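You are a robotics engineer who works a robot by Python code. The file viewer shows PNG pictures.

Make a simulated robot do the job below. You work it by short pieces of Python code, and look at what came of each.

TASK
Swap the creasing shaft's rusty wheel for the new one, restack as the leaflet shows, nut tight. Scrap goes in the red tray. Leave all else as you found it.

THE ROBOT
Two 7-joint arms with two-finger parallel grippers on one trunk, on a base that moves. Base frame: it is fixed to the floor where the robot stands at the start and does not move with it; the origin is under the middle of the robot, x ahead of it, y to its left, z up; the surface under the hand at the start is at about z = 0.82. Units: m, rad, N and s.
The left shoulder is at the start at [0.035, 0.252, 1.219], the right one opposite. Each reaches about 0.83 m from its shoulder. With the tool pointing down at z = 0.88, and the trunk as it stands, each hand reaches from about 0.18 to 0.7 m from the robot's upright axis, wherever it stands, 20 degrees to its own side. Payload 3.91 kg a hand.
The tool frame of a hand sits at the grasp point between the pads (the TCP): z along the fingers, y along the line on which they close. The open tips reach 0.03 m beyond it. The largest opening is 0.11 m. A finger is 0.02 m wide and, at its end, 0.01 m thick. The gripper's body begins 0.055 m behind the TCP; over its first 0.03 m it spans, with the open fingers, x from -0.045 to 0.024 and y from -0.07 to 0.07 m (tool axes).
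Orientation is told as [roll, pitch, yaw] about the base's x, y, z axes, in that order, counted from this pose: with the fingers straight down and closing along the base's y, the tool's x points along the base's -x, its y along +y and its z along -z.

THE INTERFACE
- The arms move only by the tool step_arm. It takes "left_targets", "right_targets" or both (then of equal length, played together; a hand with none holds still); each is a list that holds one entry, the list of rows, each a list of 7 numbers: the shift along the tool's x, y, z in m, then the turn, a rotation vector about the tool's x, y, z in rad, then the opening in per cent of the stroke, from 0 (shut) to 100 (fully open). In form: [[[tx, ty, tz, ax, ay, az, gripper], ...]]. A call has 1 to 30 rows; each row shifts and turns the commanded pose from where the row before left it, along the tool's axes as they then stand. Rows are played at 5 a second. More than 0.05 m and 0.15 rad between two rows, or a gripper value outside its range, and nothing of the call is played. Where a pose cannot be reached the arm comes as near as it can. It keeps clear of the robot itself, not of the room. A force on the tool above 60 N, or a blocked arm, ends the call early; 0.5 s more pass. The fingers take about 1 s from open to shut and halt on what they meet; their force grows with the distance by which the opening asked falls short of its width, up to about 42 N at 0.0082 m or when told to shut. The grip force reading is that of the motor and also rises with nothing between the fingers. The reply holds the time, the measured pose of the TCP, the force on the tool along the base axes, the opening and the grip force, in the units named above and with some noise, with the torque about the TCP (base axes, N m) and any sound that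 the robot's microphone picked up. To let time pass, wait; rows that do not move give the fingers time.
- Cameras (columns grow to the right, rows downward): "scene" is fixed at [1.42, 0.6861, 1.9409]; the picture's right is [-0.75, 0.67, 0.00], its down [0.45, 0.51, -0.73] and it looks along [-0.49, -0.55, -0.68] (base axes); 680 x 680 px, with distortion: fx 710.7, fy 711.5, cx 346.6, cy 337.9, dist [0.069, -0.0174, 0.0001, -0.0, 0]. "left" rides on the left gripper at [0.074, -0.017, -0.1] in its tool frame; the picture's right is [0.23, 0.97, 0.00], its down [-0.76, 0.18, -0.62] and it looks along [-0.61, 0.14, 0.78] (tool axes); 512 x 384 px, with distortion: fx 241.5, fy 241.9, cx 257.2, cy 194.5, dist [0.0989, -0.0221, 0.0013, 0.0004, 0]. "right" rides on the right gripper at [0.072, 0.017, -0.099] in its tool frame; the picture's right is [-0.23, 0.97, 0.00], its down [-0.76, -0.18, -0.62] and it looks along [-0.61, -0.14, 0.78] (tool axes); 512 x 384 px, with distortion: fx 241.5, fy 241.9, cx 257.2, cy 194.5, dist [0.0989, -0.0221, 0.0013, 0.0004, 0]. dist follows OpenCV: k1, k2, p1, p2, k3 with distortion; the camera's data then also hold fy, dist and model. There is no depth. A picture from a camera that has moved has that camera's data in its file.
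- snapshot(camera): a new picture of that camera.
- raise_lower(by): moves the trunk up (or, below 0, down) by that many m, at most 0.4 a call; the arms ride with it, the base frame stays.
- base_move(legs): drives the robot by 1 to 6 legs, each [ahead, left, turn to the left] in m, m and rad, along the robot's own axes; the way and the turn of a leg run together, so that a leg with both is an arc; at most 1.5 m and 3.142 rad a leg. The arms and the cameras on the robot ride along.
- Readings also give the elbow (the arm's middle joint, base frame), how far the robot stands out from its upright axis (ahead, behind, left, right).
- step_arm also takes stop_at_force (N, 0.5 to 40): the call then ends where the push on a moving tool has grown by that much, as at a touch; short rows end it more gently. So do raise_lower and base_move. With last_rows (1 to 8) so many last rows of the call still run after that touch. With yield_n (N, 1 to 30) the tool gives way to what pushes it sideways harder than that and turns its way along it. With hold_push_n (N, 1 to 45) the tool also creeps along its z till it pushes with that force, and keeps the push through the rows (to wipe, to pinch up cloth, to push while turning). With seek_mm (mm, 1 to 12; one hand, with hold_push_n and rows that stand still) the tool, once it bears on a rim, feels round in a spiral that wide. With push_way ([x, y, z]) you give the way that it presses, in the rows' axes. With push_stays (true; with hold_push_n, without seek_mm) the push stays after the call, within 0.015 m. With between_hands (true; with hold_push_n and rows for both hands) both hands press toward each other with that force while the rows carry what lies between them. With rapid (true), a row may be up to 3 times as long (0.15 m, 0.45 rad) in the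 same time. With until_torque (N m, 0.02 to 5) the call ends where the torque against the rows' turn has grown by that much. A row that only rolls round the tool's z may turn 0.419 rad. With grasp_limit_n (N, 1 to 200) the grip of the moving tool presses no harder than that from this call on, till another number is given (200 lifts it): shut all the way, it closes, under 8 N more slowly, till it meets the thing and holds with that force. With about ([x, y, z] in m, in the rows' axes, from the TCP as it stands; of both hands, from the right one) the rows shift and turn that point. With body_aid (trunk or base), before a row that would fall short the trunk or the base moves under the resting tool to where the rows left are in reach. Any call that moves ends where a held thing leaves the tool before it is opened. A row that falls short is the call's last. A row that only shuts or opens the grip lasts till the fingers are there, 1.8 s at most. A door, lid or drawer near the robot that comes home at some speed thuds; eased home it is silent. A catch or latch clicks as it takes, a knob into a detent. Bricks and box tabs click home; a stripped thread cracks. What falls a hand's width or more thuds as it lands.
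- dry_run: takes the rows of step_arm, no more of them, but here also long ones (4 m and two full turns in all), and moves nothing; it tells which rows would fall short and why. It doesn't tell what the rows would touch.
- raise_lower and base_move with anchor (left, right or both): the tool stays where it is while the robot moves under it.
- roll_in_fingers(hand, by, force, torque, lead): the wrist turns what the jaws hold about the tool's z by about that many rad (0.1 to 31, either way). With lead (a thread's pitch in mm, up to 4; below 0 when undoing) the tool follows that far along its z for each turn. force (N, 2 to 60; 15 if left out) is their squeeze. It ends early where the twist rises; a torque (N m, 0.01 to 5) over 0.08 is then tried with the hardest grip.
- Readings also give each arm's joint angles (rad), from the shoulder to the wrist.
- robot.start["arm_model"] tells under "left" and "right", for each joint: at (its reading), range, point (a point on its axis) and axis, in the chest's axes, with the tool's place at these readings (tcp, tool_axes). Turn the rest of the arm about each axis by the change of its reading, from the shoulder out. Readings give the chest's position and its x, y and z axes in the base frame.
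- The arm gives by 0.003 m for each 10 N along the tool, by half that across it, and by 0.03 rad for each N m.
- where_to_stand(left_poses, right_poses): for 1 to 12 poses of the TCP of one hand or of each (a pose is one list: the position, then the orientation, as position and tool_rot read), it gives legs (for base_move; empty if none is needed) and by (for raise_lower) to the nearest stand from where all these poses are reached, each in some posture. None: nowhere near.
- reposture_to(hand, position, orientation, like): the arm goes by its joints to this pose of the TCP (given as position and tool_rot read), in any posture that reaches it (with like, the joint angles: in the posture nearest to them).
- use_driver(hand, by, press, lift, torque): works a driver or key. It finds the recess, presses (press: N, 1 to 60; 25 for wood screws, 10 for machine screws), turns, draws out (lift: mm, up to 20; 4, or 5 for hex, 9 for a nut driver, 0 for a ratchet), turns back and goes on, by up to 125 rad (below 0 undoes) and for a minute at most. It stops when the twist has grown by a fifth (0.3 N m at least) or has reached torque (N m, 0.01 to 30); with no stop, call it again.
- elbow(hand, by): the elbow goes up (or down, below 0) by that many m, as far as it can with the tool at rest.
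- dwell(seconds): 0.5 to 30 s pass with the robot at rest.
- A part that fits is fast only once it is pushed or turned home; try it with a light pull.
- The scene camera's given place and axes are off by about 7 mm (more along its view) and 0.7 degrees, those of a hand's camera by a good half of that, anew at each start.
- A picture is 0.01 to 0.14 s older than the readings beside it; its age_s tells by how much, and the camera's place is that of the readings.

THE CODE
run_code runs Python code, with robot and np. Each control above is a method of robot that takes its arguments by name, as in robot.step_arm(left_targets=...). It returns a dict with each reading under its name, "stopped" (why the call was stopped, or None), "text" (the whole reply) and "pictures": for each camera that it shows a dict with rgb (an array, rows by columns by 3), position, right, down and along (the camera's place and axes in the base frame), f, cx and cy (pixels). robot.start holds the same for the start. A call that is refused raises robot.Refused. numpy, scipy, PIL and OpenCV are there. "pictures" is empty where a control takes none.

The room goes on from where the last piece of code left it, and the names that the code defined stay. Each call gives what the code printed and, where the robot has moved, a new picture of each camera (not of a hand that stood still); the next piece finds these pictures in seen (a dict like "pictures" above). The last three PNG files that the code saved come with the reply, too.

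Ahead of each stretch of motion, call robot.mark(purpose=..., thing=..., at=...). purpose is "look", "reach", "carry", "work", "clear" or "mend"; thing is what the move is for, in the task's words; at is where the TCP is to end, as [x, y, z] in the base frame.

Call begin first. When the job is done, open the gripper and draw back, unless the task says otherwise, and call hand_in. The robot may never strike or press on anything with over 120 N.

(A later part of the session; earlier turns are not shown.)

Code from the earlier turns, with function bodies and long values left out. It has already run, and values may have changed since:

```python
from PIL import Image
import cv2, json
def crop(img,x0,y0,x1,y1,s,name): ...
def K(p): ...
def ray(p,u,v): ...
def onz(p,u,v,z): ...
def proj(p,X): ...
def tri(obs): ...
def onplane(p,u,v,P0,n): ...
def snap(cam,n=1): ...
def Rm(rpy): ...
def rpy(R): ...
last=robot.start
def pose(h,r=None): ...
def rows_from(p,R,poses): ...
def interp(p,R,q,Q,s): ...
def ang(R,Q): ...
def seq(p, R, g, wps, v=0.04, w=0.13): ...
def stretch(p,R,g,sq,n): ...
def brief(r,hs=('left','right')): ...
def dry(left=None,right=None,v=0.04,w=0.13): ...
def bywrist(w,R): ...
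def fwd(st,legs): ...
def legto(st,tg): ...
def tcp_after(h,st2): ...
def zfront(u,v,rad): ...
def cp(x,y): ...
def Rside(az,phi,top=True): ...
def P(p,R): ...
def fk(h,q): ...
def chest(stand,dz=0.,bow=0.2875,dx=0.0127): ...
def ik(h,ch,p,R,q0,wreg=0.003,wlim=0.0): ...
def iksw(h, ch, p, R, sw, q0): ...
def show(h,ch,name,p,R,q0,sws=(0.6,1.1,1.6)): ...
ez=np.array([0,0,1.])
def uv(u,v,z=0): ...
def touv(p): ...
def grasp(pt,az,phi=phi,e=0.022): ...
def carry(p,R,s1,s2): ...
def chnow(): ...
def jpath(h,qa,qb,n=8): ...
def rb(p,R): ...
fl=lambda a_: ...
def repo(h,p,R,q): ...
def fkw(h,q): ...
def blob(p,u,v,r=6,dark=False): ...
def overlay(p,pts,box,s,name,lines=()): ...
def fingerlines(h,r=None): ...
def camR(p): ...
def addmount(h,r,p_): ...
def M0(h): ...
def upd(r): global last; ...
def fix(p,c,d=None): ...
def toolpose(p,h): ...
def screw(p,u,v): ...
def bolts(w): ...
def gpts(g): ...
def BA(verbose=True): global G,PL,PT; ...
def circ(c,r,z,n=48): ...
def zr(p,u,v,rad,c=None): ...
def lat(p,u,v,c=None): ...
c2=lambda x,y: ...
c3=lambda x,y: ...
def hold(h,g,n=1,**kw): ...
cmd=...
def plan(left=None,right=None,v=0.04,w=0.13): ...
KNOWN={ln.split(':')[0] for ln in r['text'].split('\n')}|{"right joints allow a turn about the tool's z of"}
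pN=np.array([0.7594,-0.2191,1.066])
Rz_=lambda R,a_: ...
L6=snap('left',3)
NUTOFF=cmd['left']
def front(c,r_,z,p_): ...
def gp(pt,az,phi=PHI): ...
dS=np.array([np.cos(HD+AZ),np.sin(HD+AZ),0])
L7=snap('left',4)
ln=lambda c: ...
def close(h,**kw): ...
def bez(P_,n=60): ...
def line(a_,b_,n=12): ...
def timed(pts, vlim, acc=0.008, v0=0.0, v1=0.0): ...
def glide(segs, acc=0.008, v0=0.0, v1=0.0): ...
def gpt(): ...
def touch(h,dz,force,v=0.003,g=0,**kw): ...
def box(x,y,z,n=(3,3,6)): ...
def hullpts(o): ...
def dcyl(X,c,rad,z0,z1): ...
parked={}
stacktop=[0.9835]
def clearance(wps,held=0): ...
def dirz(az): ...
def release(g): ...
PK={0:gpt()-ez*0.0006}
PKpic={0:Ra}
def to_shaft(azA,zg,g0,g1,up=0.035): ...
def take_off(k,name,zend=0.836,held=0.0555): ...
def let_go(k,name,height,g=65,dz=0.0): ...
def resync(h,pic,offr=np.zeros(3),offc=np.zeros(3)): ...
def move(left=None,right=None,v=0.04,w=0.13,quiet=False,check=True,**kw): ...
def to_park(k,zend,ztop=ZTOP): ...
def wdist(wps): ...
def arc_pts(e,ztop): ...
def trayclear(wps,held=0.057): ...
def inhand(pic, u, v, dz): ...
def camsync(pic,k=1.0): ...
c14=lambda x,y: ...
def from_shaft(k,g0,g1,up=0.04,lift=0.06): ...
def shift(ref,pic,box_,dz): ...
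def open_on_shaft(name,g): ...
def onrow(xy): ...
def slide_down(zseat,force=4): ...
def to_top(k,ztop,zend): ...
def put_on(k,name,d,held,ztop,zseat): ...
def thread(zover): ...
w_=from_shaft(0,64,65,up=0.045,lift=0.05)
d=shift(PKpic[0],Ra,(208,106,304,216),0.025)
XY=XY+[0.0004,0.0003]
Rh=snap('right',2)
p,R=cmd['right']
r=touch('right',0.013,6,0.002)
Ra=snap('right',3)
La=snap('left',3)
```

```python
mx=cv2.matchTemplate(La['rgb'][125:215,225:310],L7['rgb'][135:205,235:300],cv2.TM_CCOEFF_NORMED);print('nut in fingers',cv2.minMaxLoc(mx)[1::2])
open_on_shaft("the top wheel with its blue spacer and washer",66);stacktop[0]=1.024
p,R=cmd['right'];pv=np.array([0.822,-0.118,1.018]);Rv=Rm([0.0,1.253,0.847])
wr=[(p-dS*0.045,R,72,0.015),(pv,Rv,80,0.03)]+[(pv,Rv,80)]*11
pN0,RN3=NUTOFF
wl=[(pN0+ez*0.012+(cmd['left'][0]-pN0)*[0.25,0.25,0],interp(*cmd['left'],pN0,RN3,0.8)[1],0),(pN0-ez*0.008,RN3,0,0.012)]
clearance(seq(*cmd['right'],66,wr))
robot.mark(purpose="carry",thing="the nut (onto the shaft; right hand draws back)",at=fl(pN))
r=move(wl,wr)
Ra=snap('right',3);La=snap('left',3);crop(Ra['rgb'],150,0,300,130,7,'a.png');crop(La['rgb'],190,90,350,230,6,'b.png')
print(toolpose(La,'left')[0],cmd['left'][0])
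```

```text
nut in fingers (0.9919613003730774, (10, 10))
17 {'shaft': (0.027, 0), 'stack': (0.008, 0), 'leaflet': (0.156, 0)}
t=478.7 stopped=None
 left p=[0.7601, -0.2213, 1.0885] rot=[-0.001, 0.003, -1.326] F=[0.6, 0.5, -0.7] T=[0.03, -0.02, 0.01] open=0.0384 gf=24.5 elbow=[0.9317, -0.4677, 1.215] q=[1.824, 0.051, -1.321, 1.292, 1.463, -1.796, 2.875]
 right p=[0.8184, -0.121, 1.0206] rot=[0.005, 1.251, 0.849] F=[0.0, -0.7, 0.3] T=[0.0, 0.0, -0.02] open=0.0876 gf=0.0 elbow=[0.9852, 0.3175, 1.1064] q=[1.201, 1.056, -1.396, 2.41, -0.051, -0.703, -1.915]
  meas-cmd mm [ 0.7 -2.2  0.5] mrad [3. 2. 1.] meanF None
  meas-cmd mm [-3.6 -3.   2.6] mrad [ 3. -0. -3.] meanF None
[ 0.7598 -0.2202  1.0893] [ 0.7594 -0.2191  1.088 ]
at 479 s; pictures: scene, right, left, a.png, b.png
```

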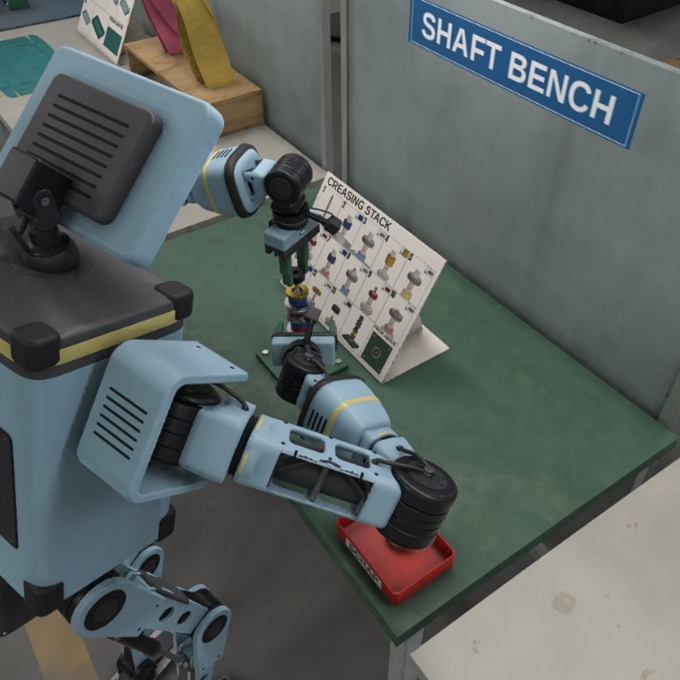

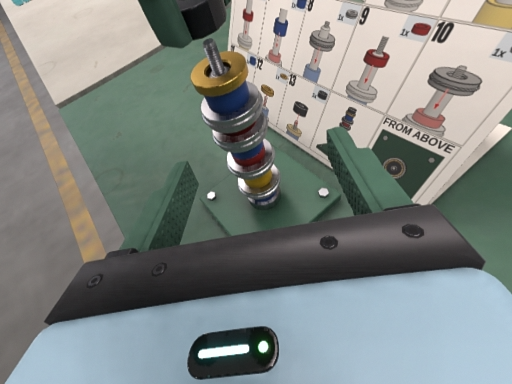

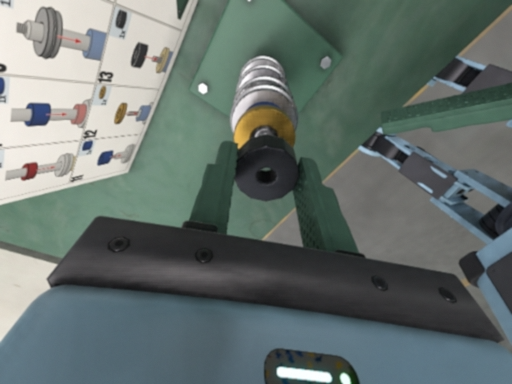

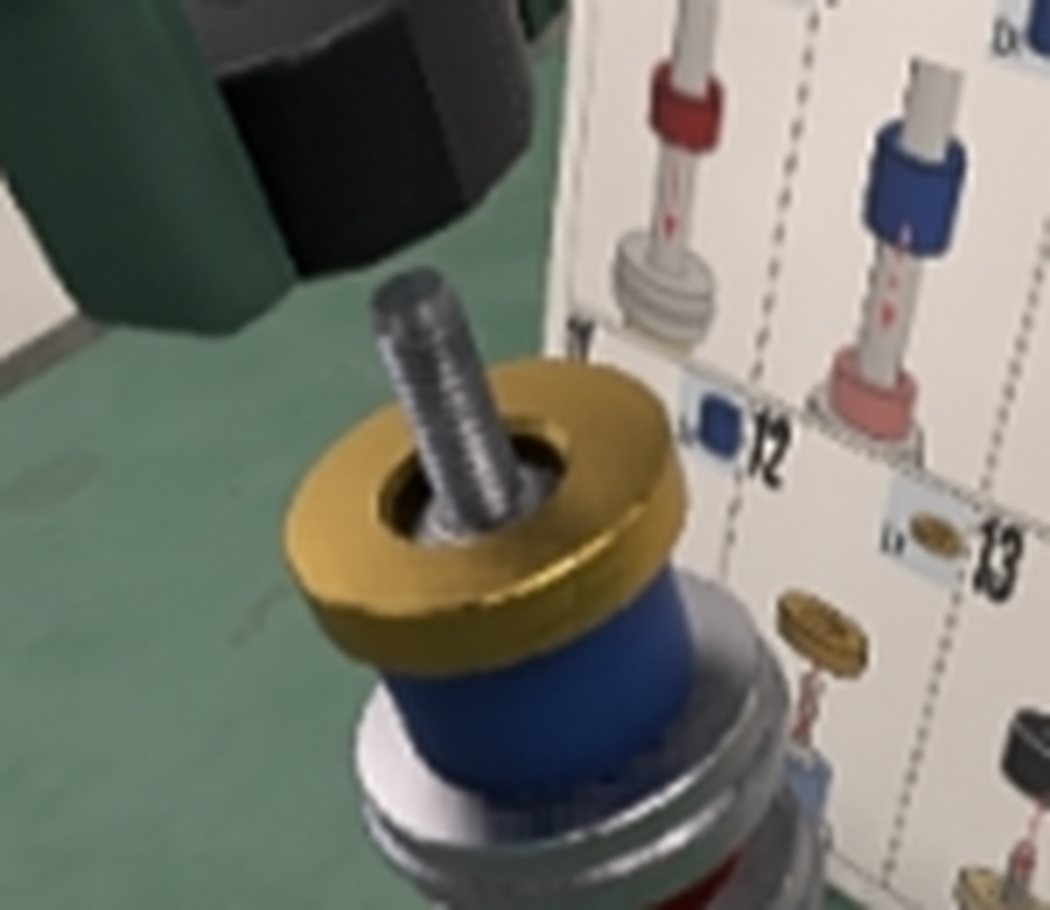

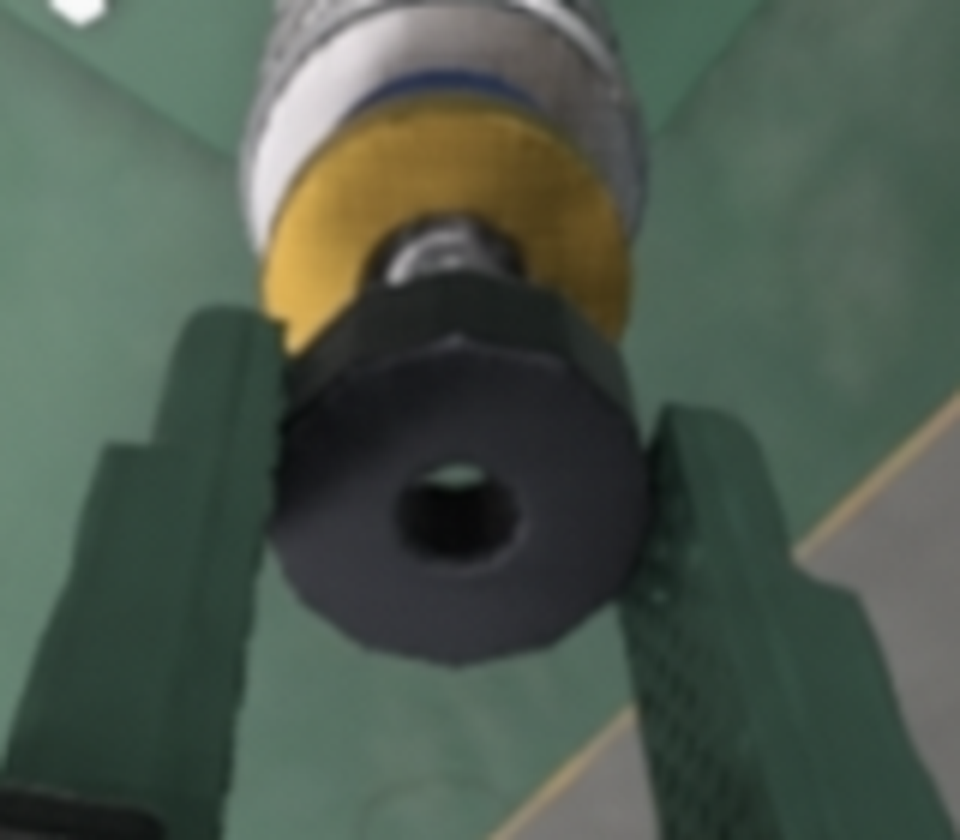

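```python
ref=fix(L6,'left');Lc=dict(ref);Lc['position']=ref['position']-ez*0.008
# warp the old picture to the height of now, on the plane of the washer's top / the shoulder
def H(z):
    pts=np.float32([[230,100],[300,100],[300,135],[230,135]]);X=[onz(ref,*q,z) for q in pts];return cv2.getPerspectiveTransform(pts,np.float32(proj(Lc,X)))
wp=cv2.warpPerspective(L6['rgb'],H(1.023),(512,384),flags=cv2.INTER_CUBIC)
big=lambda im:cv2.resize(im,None,fx=6,fy=6,interpolation=cv2.INTER_CUBIC)
for nm,(x0,y0,x1,y1) in dict(washer=(234,103,297,134),shoulder=(252,125,277,135)).items():
    res=cv2.matchTemplate(big(La['rgb'][y0-6:y1+6,x0-6:x1+6]),big(wp[y0:y1,x0:x1]),cv2.TM_CCOEFF_NORMED);_,m_,_,loc=cv2.minMaxLoc(res);du,dv_=loc[0]/6-6,loc[1]/6-6
    print(nm,round(m_,2),du,dv_,((onz(Lc,264+du,125+dv_,1.023)-onz(Lc,264,125,1.023))*1000).round(2))
Image.fromarray(np.vstack([cv2.resize(i[95:145,220:310],None,fx=11,fy=11,interpolation=cv2.INTER_CUBIC) for i in (wp,La['rgb'])])).save('a.png')
Rc=fix(Ra,'right');tipR=(150+409/7-.5,289/7-.5);print('tip by right cam',lat(Rc,*tipR),'nut edges',lat(Rc,150+533/7-.5,110/7-.5))
```

```text
washer 0.99 -1.833333333333333 -0.33333333333333304 [-1.29 -0.39  0.  ]
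shoulder 0.97 -1.666666666666667 -0.666666666666667 [-1.3  -0.12  0.  ]
tip by right cam -0.001055849893185981 nut edges 0.01572691959323945
at 479 s; pictures: a.png
```

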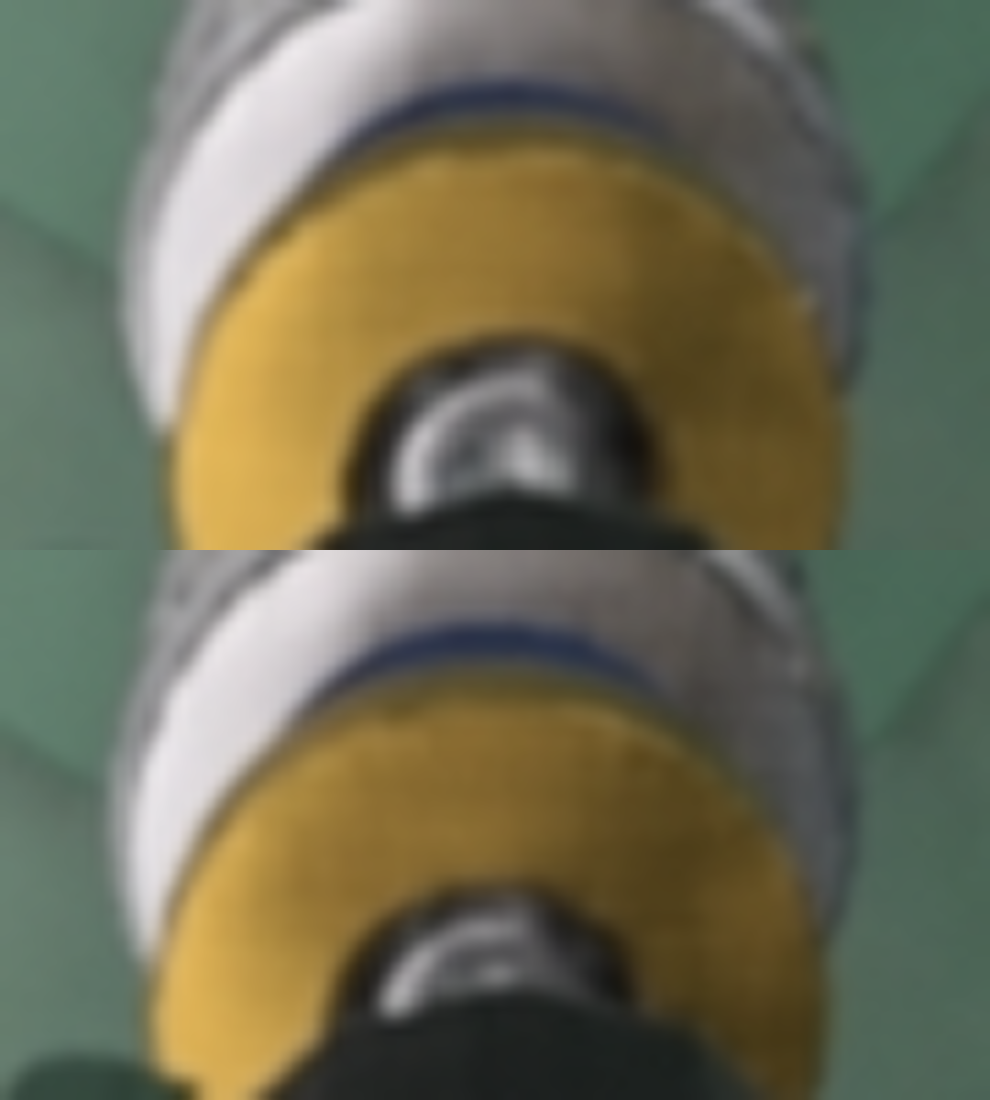

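```python
p,R=cmd['left'];cmd['left']=(p+[0.0012,0.0002,0],R)
r=move(left=[(p-ez*0.003,R,0)],quiet=True)
r=touch('left',0.024,5,0.003)
Ra=snap('right',3);La=snap('left',3);crop(Ra['rgb'],150,0,300,130,7,'a.png');crop(La['rgb'],190,90,350,230,6,'b.png')
```

```text
t=481.4 stopped=stopped in row 8 (left hand): the force on the tool changed by as much as was asked; the commanded pose now lies on the row's line, as far along as the tool got
 left p=[0.7593, -0.219, 1.0665] rot=[0.001, 0.004, -1.329] F=[1.9, 0.8, -0.2] T=[0.02, -0.04, -0.02] open=0.0384 gf=24.5 elbow=[0.9345, -0.469, 1.2043] q=[1.799, 0.054, -1.356, 1.293, 1.452, -1.752, 2.869]
  meas-cmd mm [0. 0. 0.] mrad [0. 0. 0.] meanF None
  !! stopped in row 8 (left hand): the force on the tool changed by as much as was asked; the commanded pose now lies on the row's line, as far along as the tool got
  touch: cmd [ 0.7594 -0.2191  1.0665]
at 481 s; pictures: scene, left, a.png, b.png
```

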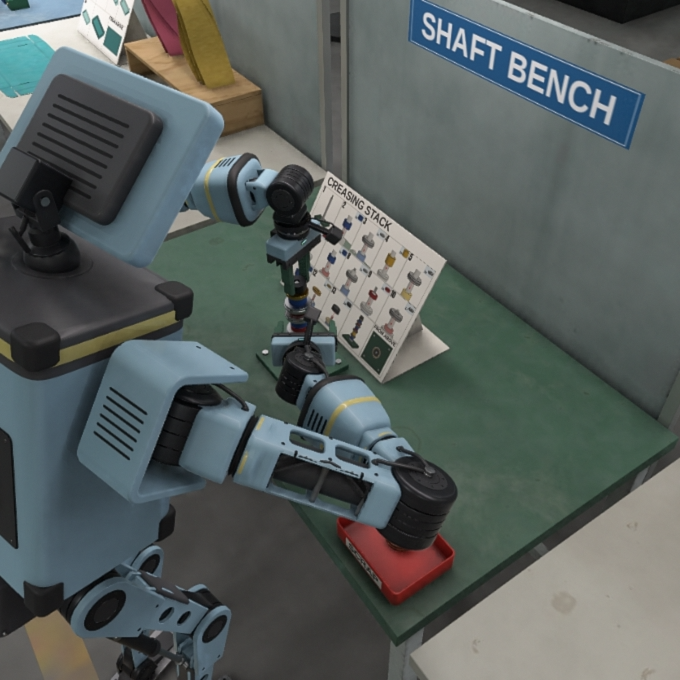

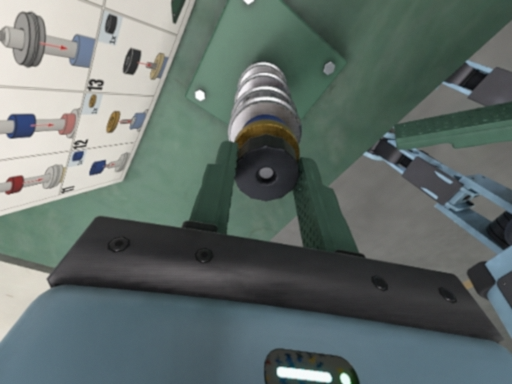

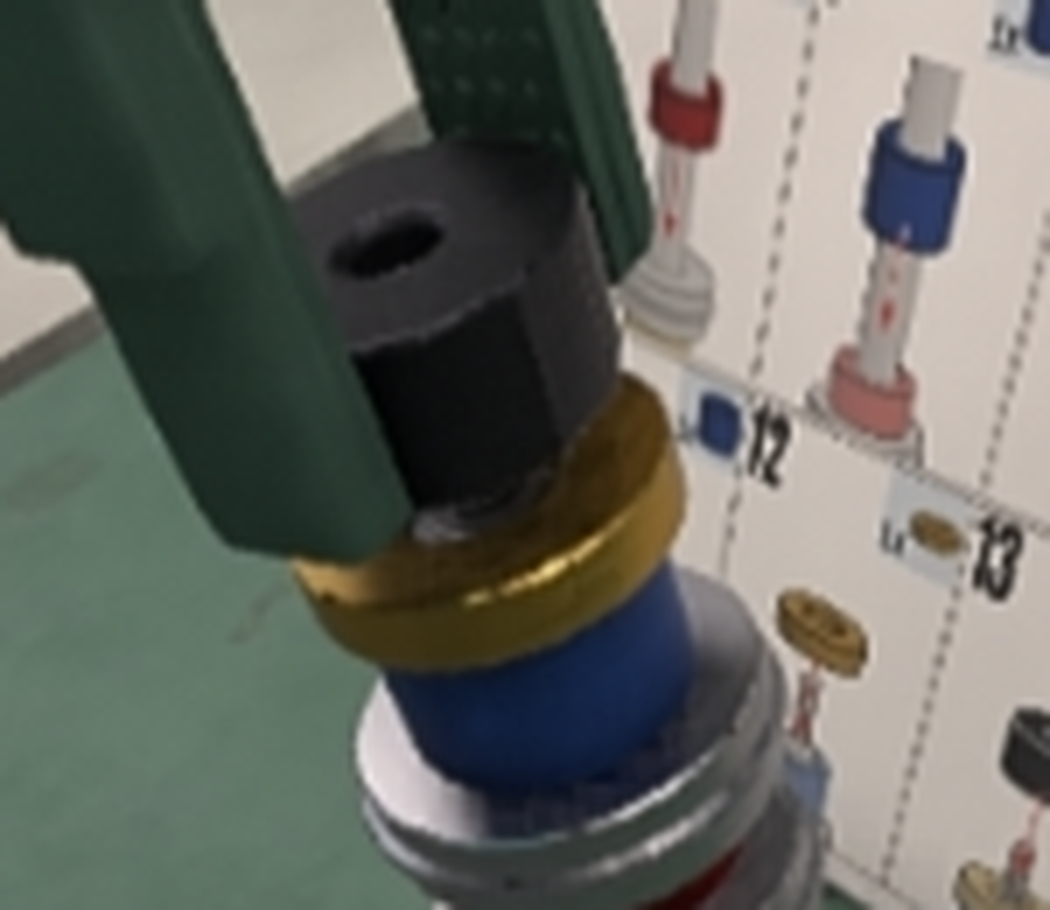

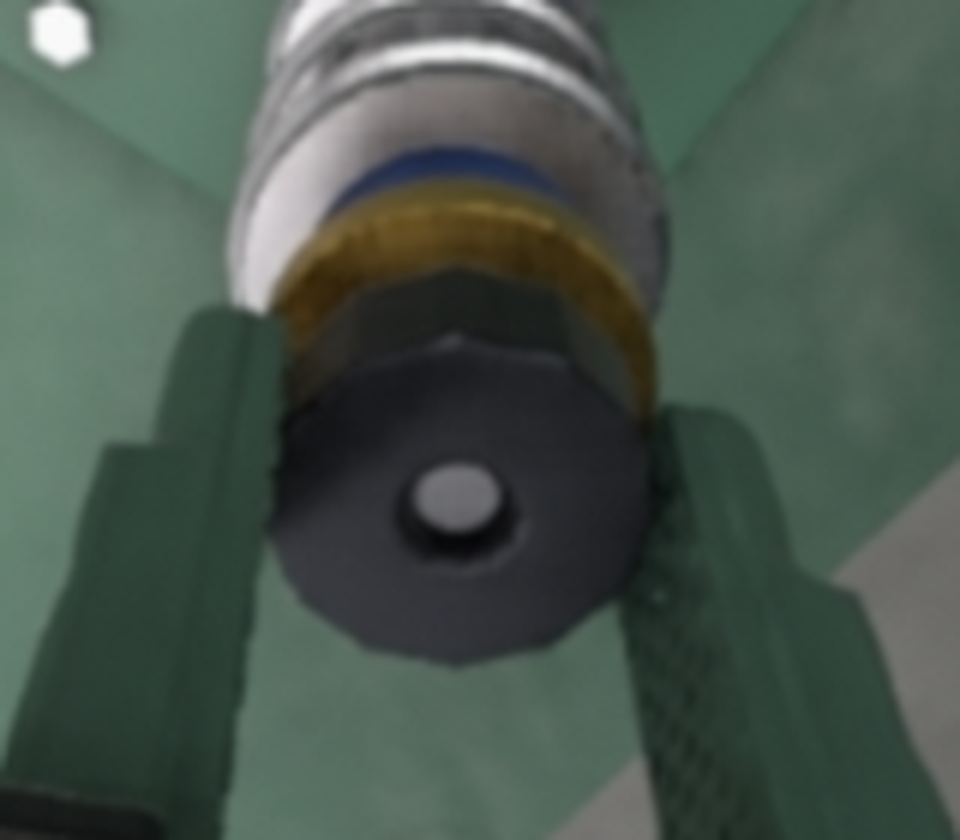

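```python
robot.mark(purpose="work",thing="the nut (run it on)",at=fl(cmd['left'][0]-ez*0.007))
ST=10*np.pi/6;NR=14
rows=[[0,0,0,0,0,ST/NR,0]]*NR
print(robot.dry_run(left_targets=[rows])['text'])
r=upd(robot.step_arm(left_targets=[[[0,0,0,0,0,0,0]]*2+rows],hold_push_n=4,until_torque=0.5));print(r['text'])
Rb=snap('right',3);La=snap('left',3);crop(Rb['rgb'],150,0,300,130,7,'a.png');crop(La['rgb'],190,90,350,230,6,'b.png')
```

```text
every row is in reach
time: 485.8
left_position: [0.7593, -0.2193, 1.0653]
left_tool_rot: [0.0, -0.002, -0.279]
left_ft_force: [1.7, 1.9, 1.8]
left_torque: [-0.01, -0.01, 0.04]
left_opening: 0.0384
left_finger_force: 24.4
left_joint angles: [1.81, 0.054, -1.374, 1.288, 1.466, -1.742, -2.367]
left_elbow: [0.9324, -0.4676, 1.2056]
right_position: [0.8198, -0.1197, 1.0203]
right_tool_rot: [0.007, 1.25, 0.852]
right_ft_force: [-0.4, 0.3, 0.3]
right_torque: [0.02, -0.02, 0.01]
right_opening: 0.0876
right_finger_force: 0.1
right_joint angles: [1.201, 1.058, -1.396, 2.412, -0.051, -0.703, -1.915]
right_elbow: [0.985, 0.3202, 1.1065]
left joints allow a turn about the tool's z of: [0.524, -5.411]
trunk travel left (down, up): [-0.472, 0.042]
robot x, y, heading: [1.2536, -0.1748, -2.978]
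stands out: [0.599, 0.28, 0.314, 0.594]
chest position: [1.2438, -0.1735, 1.2224]
chest axes: [[-0.9448, -0.1574, -0.2875], [0.1642, -0.9864, 0.0002], [-0.2836, -0.047, 0.9578]]
at 486 s; pictures: scene, left, a.png, b.png
```

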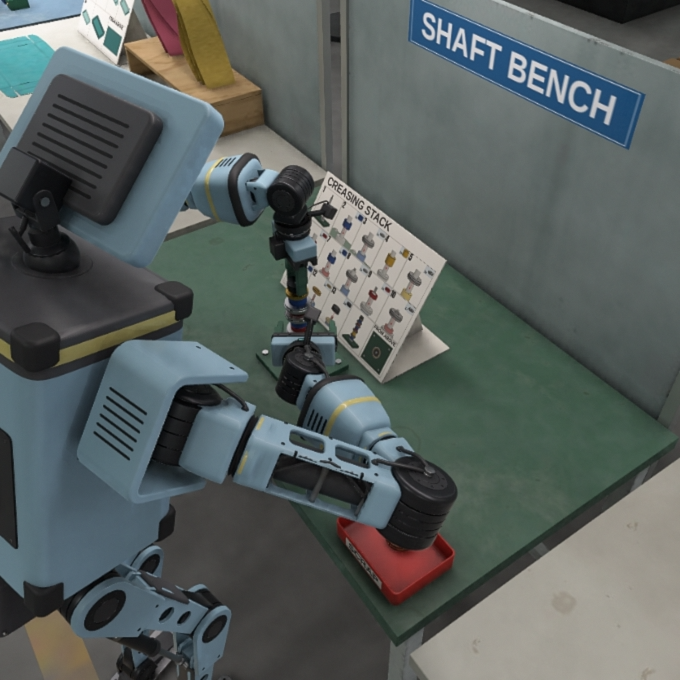

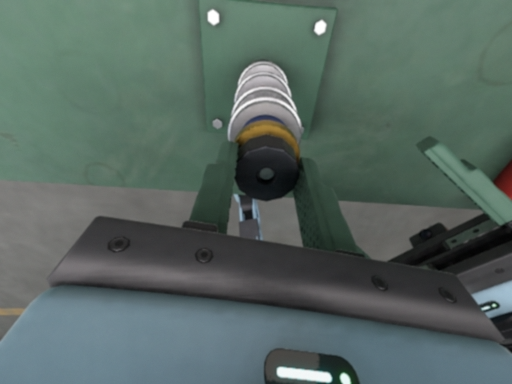

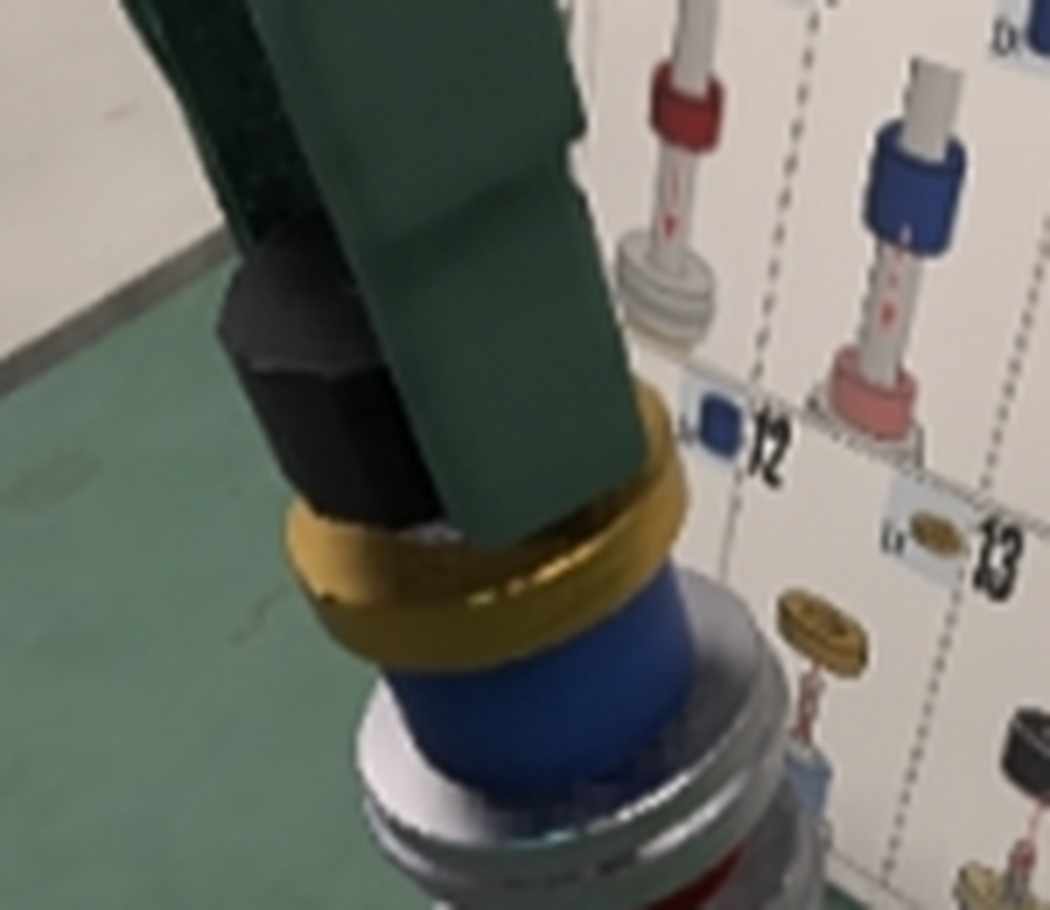

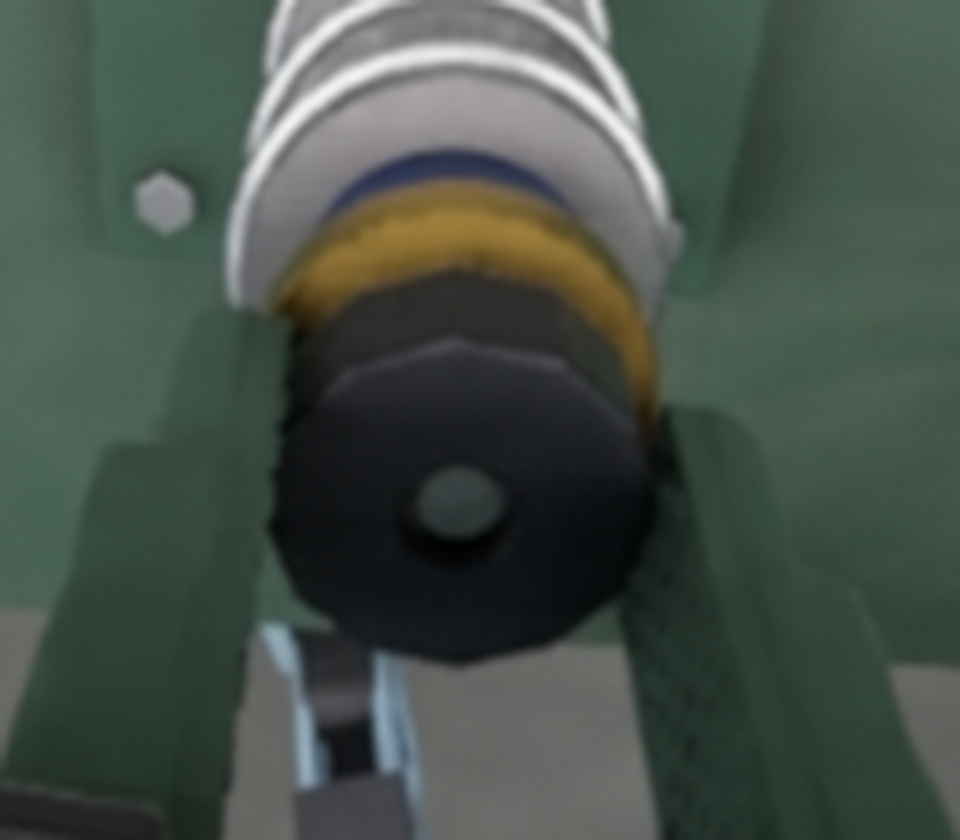

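```python
def regrip(zwant,back=ST):
    nb=int(np.ceil(back/0.41))
    r=upd(robot.step_arm(left_targets=[[[0,0,0,0,0,0,45]]+[[0,0,0,0,0,-back/nb,45]]*nb]))
    dz=float(np.clip(pose('left')[0][2]-zwant,-0.002,0.002));print(' back: z',pose('left')[0],'rot',last['left_tool_rot'],'q7',last['left_joint angles'][6],'dz',round(dz,4),r['stopped'])
    dz=dz if abs(dz)>0.0008 else 0.
    r=upd(robot.step_arm(left_targets=[[[0,0,dz,0,0,0,45],[0,0,0,0,0,0,0]]]));print(' grip',r['left_opening'],r['left_ft_force'],r['stopped']);return r
def stroke(a_=ST,n=NR,tq=0.35):
    r=upd(robot.step_arm(left_targets=[[[0,0,0,0,0,a_/n,0]]*n],hold_push_n=3,until_torque=tq))
    print('stroke',r['left_position'],r['left_tool_rot'],'F',r['left_ft_force'],'T',r['left_torque'],r['left_opening'],'q7',r['left_joint angles'][6],'elbow',r['left_elbow'],r['stopped'],[l for l in r['text'].split('\n') if l.split(':')[0] not in KNOWN]);return r
for i in (1,2,3):
    regrip(1.0668-0.00125*i);r=stroke()
    if r['stopped']: break
Rb=snap('right',3);La=snap('left',3);crop(Rb['rgb'],150,0,300,130,7,'a.png');crop(La['rgb'],190,90,350,230,6,'b.png')
```

```text
back: z [ 0.7587 -0.2187  1.0641] rot [0.001, 0.002, -1.322] q7 2.868 dz -0.0014 None
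 grip 0.0381 [0.2, 0.4, -0.1] None
stroke [0.7593, -0.2199, 1.0642] [0.001, -0.003, -0.276] F [0.4, 2.5, 2.6] T [-0.21, -0.15, 0.04] 0.0381 q7 -2.363 elbow [0.9329, -0.4711, 1.2014] None []
 back: z [ 0.7588 -0.2213  1.0625] rot [-0.001, -0.001, -1.32] q7 2.869 dz -0.0018 None
 grip 0.0382 [2.3, -0.8, -0.1] None
stroke [0.7602, -0.219, 1.0637] [0.002, -0.002, -0.281] F [2.1, -0.8, 3.1] T [-0.22, -0.12, 0.05] 0.0382 q7 -2.367 elbow [0.9331, -0.4691, 1.2008] None []
 back: z [ 0.7581 -0.2202  1.0637] rot [-0.002, 0.002, -1.316] q7 2.866 dz 0.0007 None
 grip 0.0383 [2.9, 2.1, 0.3] None
stroke [0.7586, -0.2197, 1.0604] [0.002, 0.0, -0.283] F [1.2, 2.7, 3.1] T [-0.21, -0.21, 0.02] 0.0383 q7 -2.368 elbow [0.9363, -0.4685, 1.2] None []
at 512 s; pictures: scene, left, a.png, b.png
```

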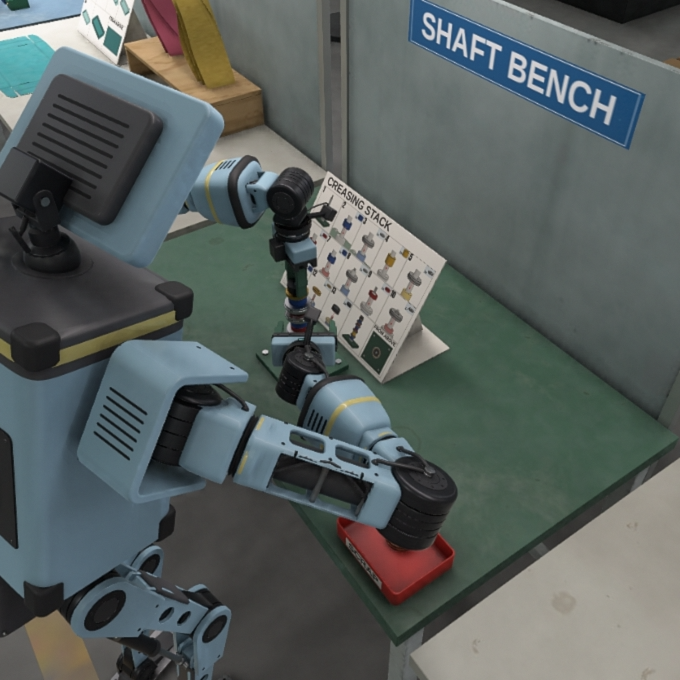

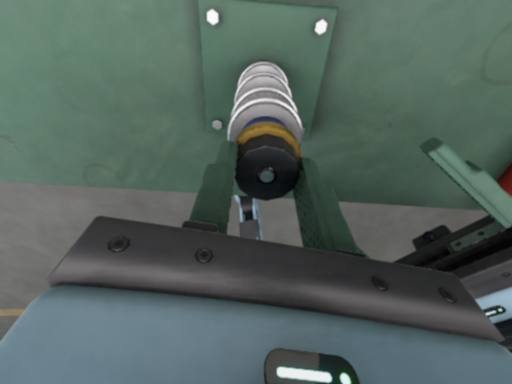

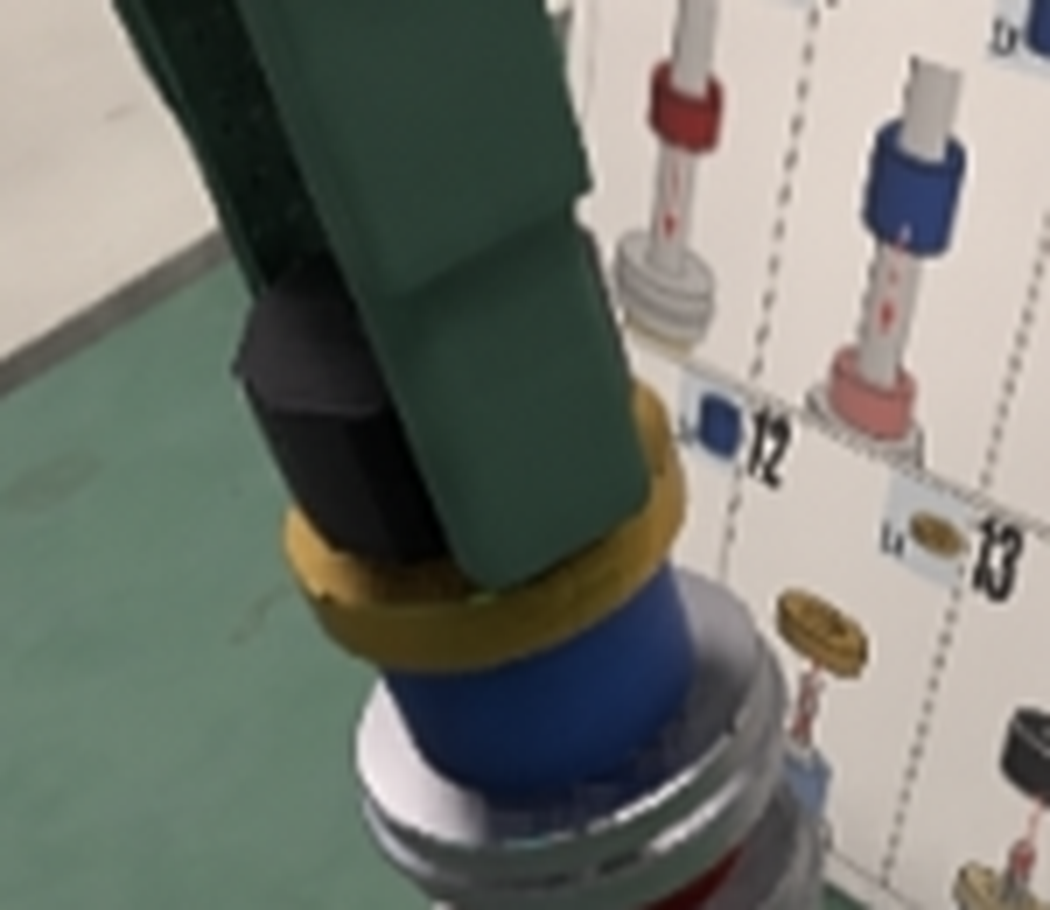

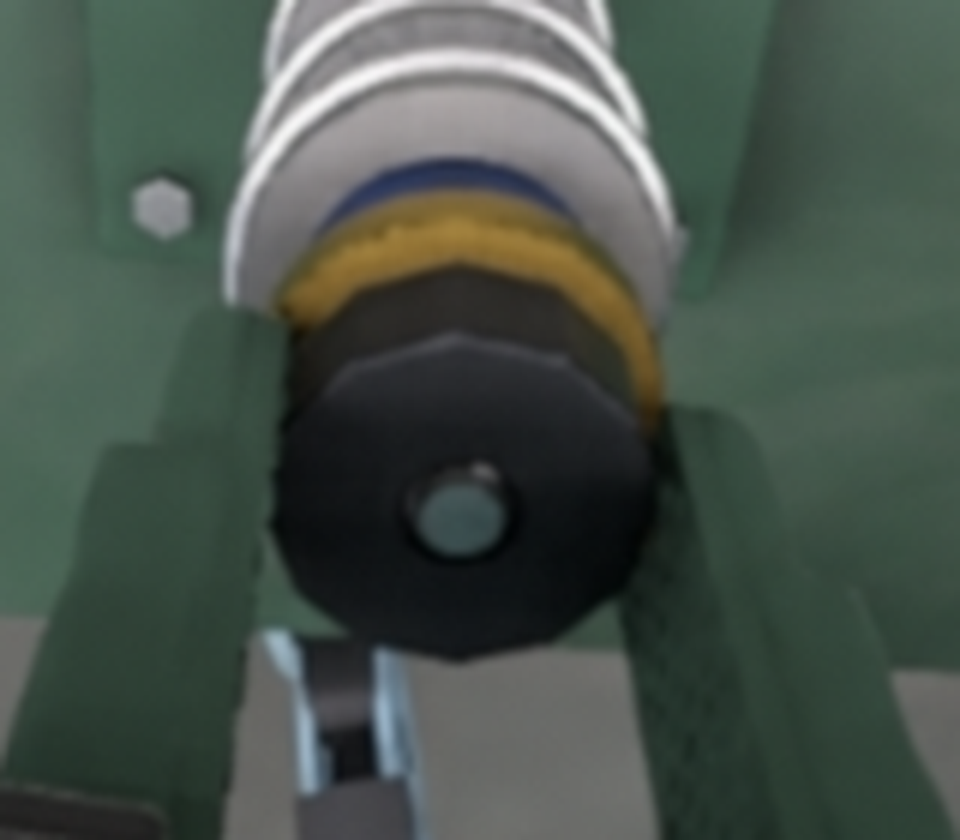

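```python
robot.mark(purpose="work",thing="the nut (tighten)",at=[0.7594,-0.2191,1.061])
regrip(1.0630);r=stroke(ST,24,0.3)
Rb=snap('right',3);La=snap('left',3);crop(Rb['rgb'],150,0,300,130,7,'a.png');crop(La['rgb'],190,90,350,230,6,'b.png')
```

```text
back: z [ 0.7581 -0.2206  1.0595] rot [0.001, 0.003, -1.319] q7 2.869 dz -0.002 None
 grip 0.038 [2.0, 1.7, 0.6] None
stroke [0.7582, -0.2192, 1.0615] [0.001, -0.005, 0.805] F [0.4, 0.2, -0.3] T [-0.01, -0.03, -0.3] 0.038 q7 -1.286 elbow [0.9361, -0.4687, 1.1986] stopped in row 21 (left hand): the torque grew by the amount asked; the commanded pose is now the measured one ['stopped in row 21 (left hand): the torque grew by the amount asked; the commanded pose is now the measured one']
at 522 s; pictures: scene, left, a.png, b.png
```

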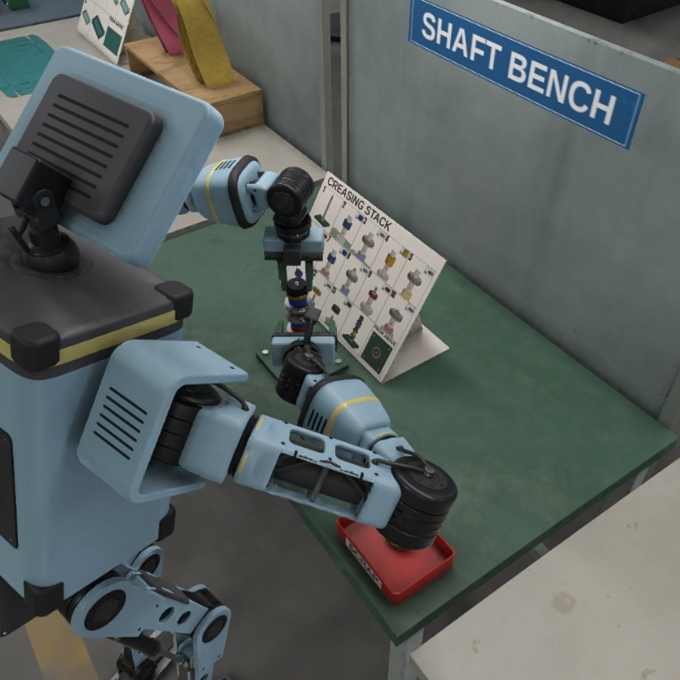

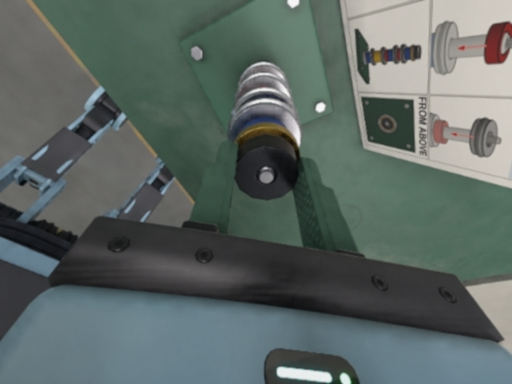

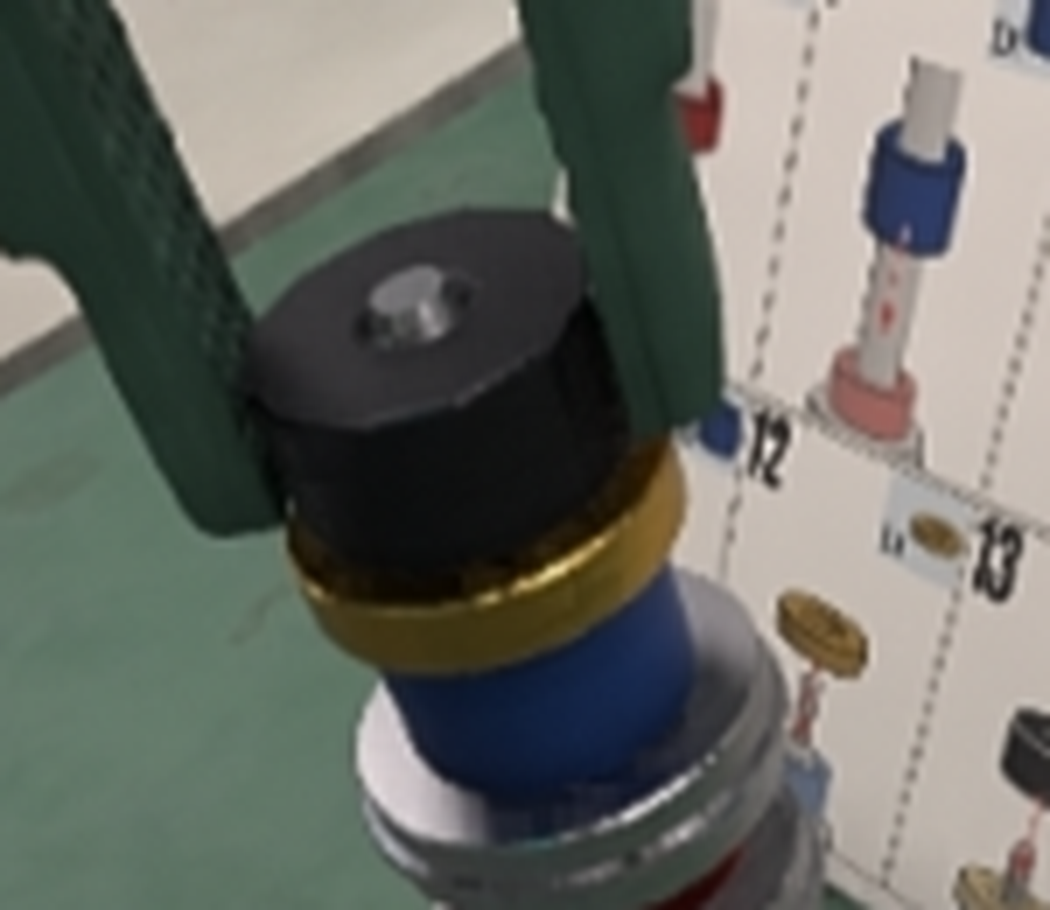

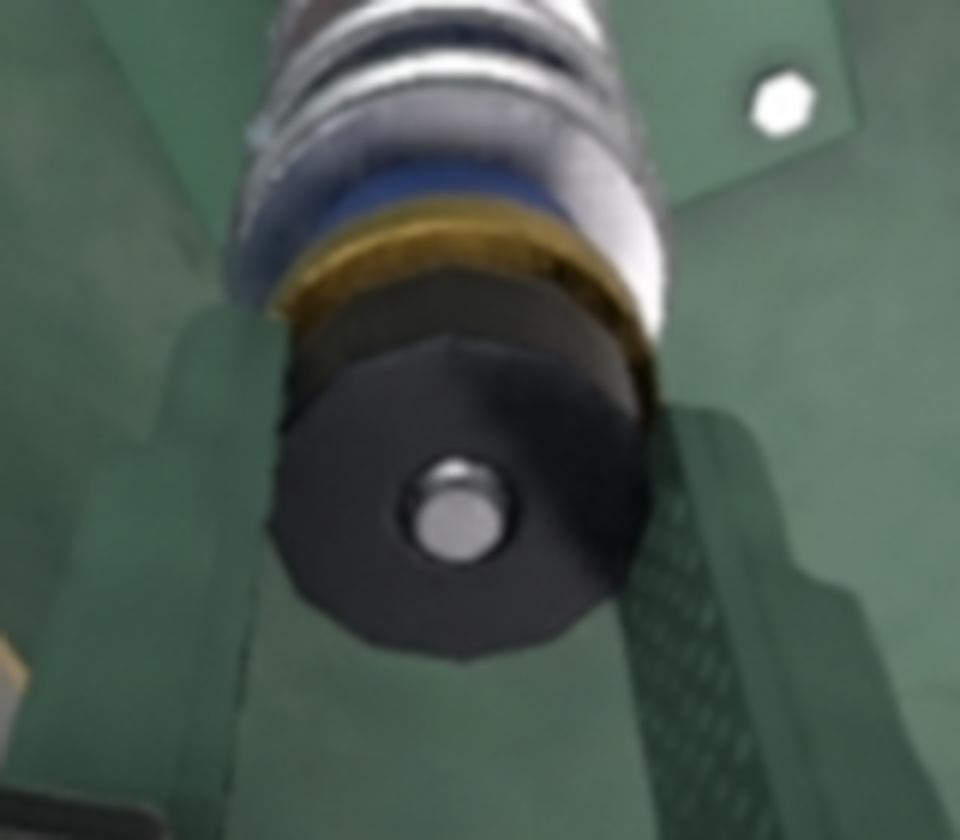

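```python
r=upd(robot.step_arm(left_targets=[[[0,0,0,0,0,0,1],[0,0,0,0,0,0,0],[0,0,0,0,0,0,0]]],grasp_limit_n=200));brief(r,['left'])
y0=r['left_tool_rot'][2]
r=upd(robot.step_arm(left_targets=[[[0,0,0,0,0,0.025,0]]*26],until_torque=0.8));print(r['text']);print('turned',y0-r['left_tool_rot'][2])
Rb=snap('right',3);La=snap('left',3);crop(Rb['rgb'],150,0,300,130,7,'a.png');crop(La['rgb'],190,90,350,230,6,'b.png')
```

```text
t=523.1 stopped=None
 left p=[0.7582, -0.2192, 1.0615] rot=[0.001, -0.005, 0.805] F=[-0.3, 0.5, 0.0] T=[-0.02, 0.02, -0.29] open=0.0379 gf=41.2 elbow=[0.9361, -0.4687, 1.1986] q=[1.784, 0.054, -1.349, 1.292, 1.438, -1.756, -1.285]
time: 525.1
left_position: [0.758, -0.2193, 1.0614]
left_tool_rot: [-0.001, -0.004, 0.719]
left_ft_force: [-0.5, -1.3, 0.2]
left_torque: [0.0, 0.01, -0.07]
left_opening: 0.0379
left_finger_force: 41.4
left_joint angles: [1.784, 0.052, -1.349, 1.29, 1.436, -1.758, -1.37]
left_elbow: [0.936, -0.4689, 1.2017]
right_position: [0.8193, -0.12, 1.0202]
right_tool_rot: [0.002, 1.249, 0.849]
right_ft_force: [0.7, 0.4, 0.3]
right_torque: [-0.03, -0.01, 0.02]
right_opening: 0.0876
right_finger_force: 0.1
right_joint angles: [1.199, 1.058, -1.396, 2.41, -0.051, -0.703, -1.915]
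right_elbow: [0.9874, 0.3193, 1.1052]
left joints allow a turn about the tool's z of: [1.571, -4.363]
trunk travel left (down, up): [-0.473, 0.042]
robot x, y, heading: [1.2536, -0.1748, -2.979]
stands out: [0.58, 0.28, 0.314, 0.594]
chest position: [1.2417, -0.174, 1.2243]
chest axes: [[-0.9449, -0.1572, -0.2871], [0.1642, -0.9864, -0.0001], [-0.2832, -0.0472, 0.9579]]
stopped in row 6 (left hand): the torque grew by the amount asked; the commanded pose is now the measured one
turned 0.08600000000000008
at 525 s; pictures: scene, left, a.png, b.png
```

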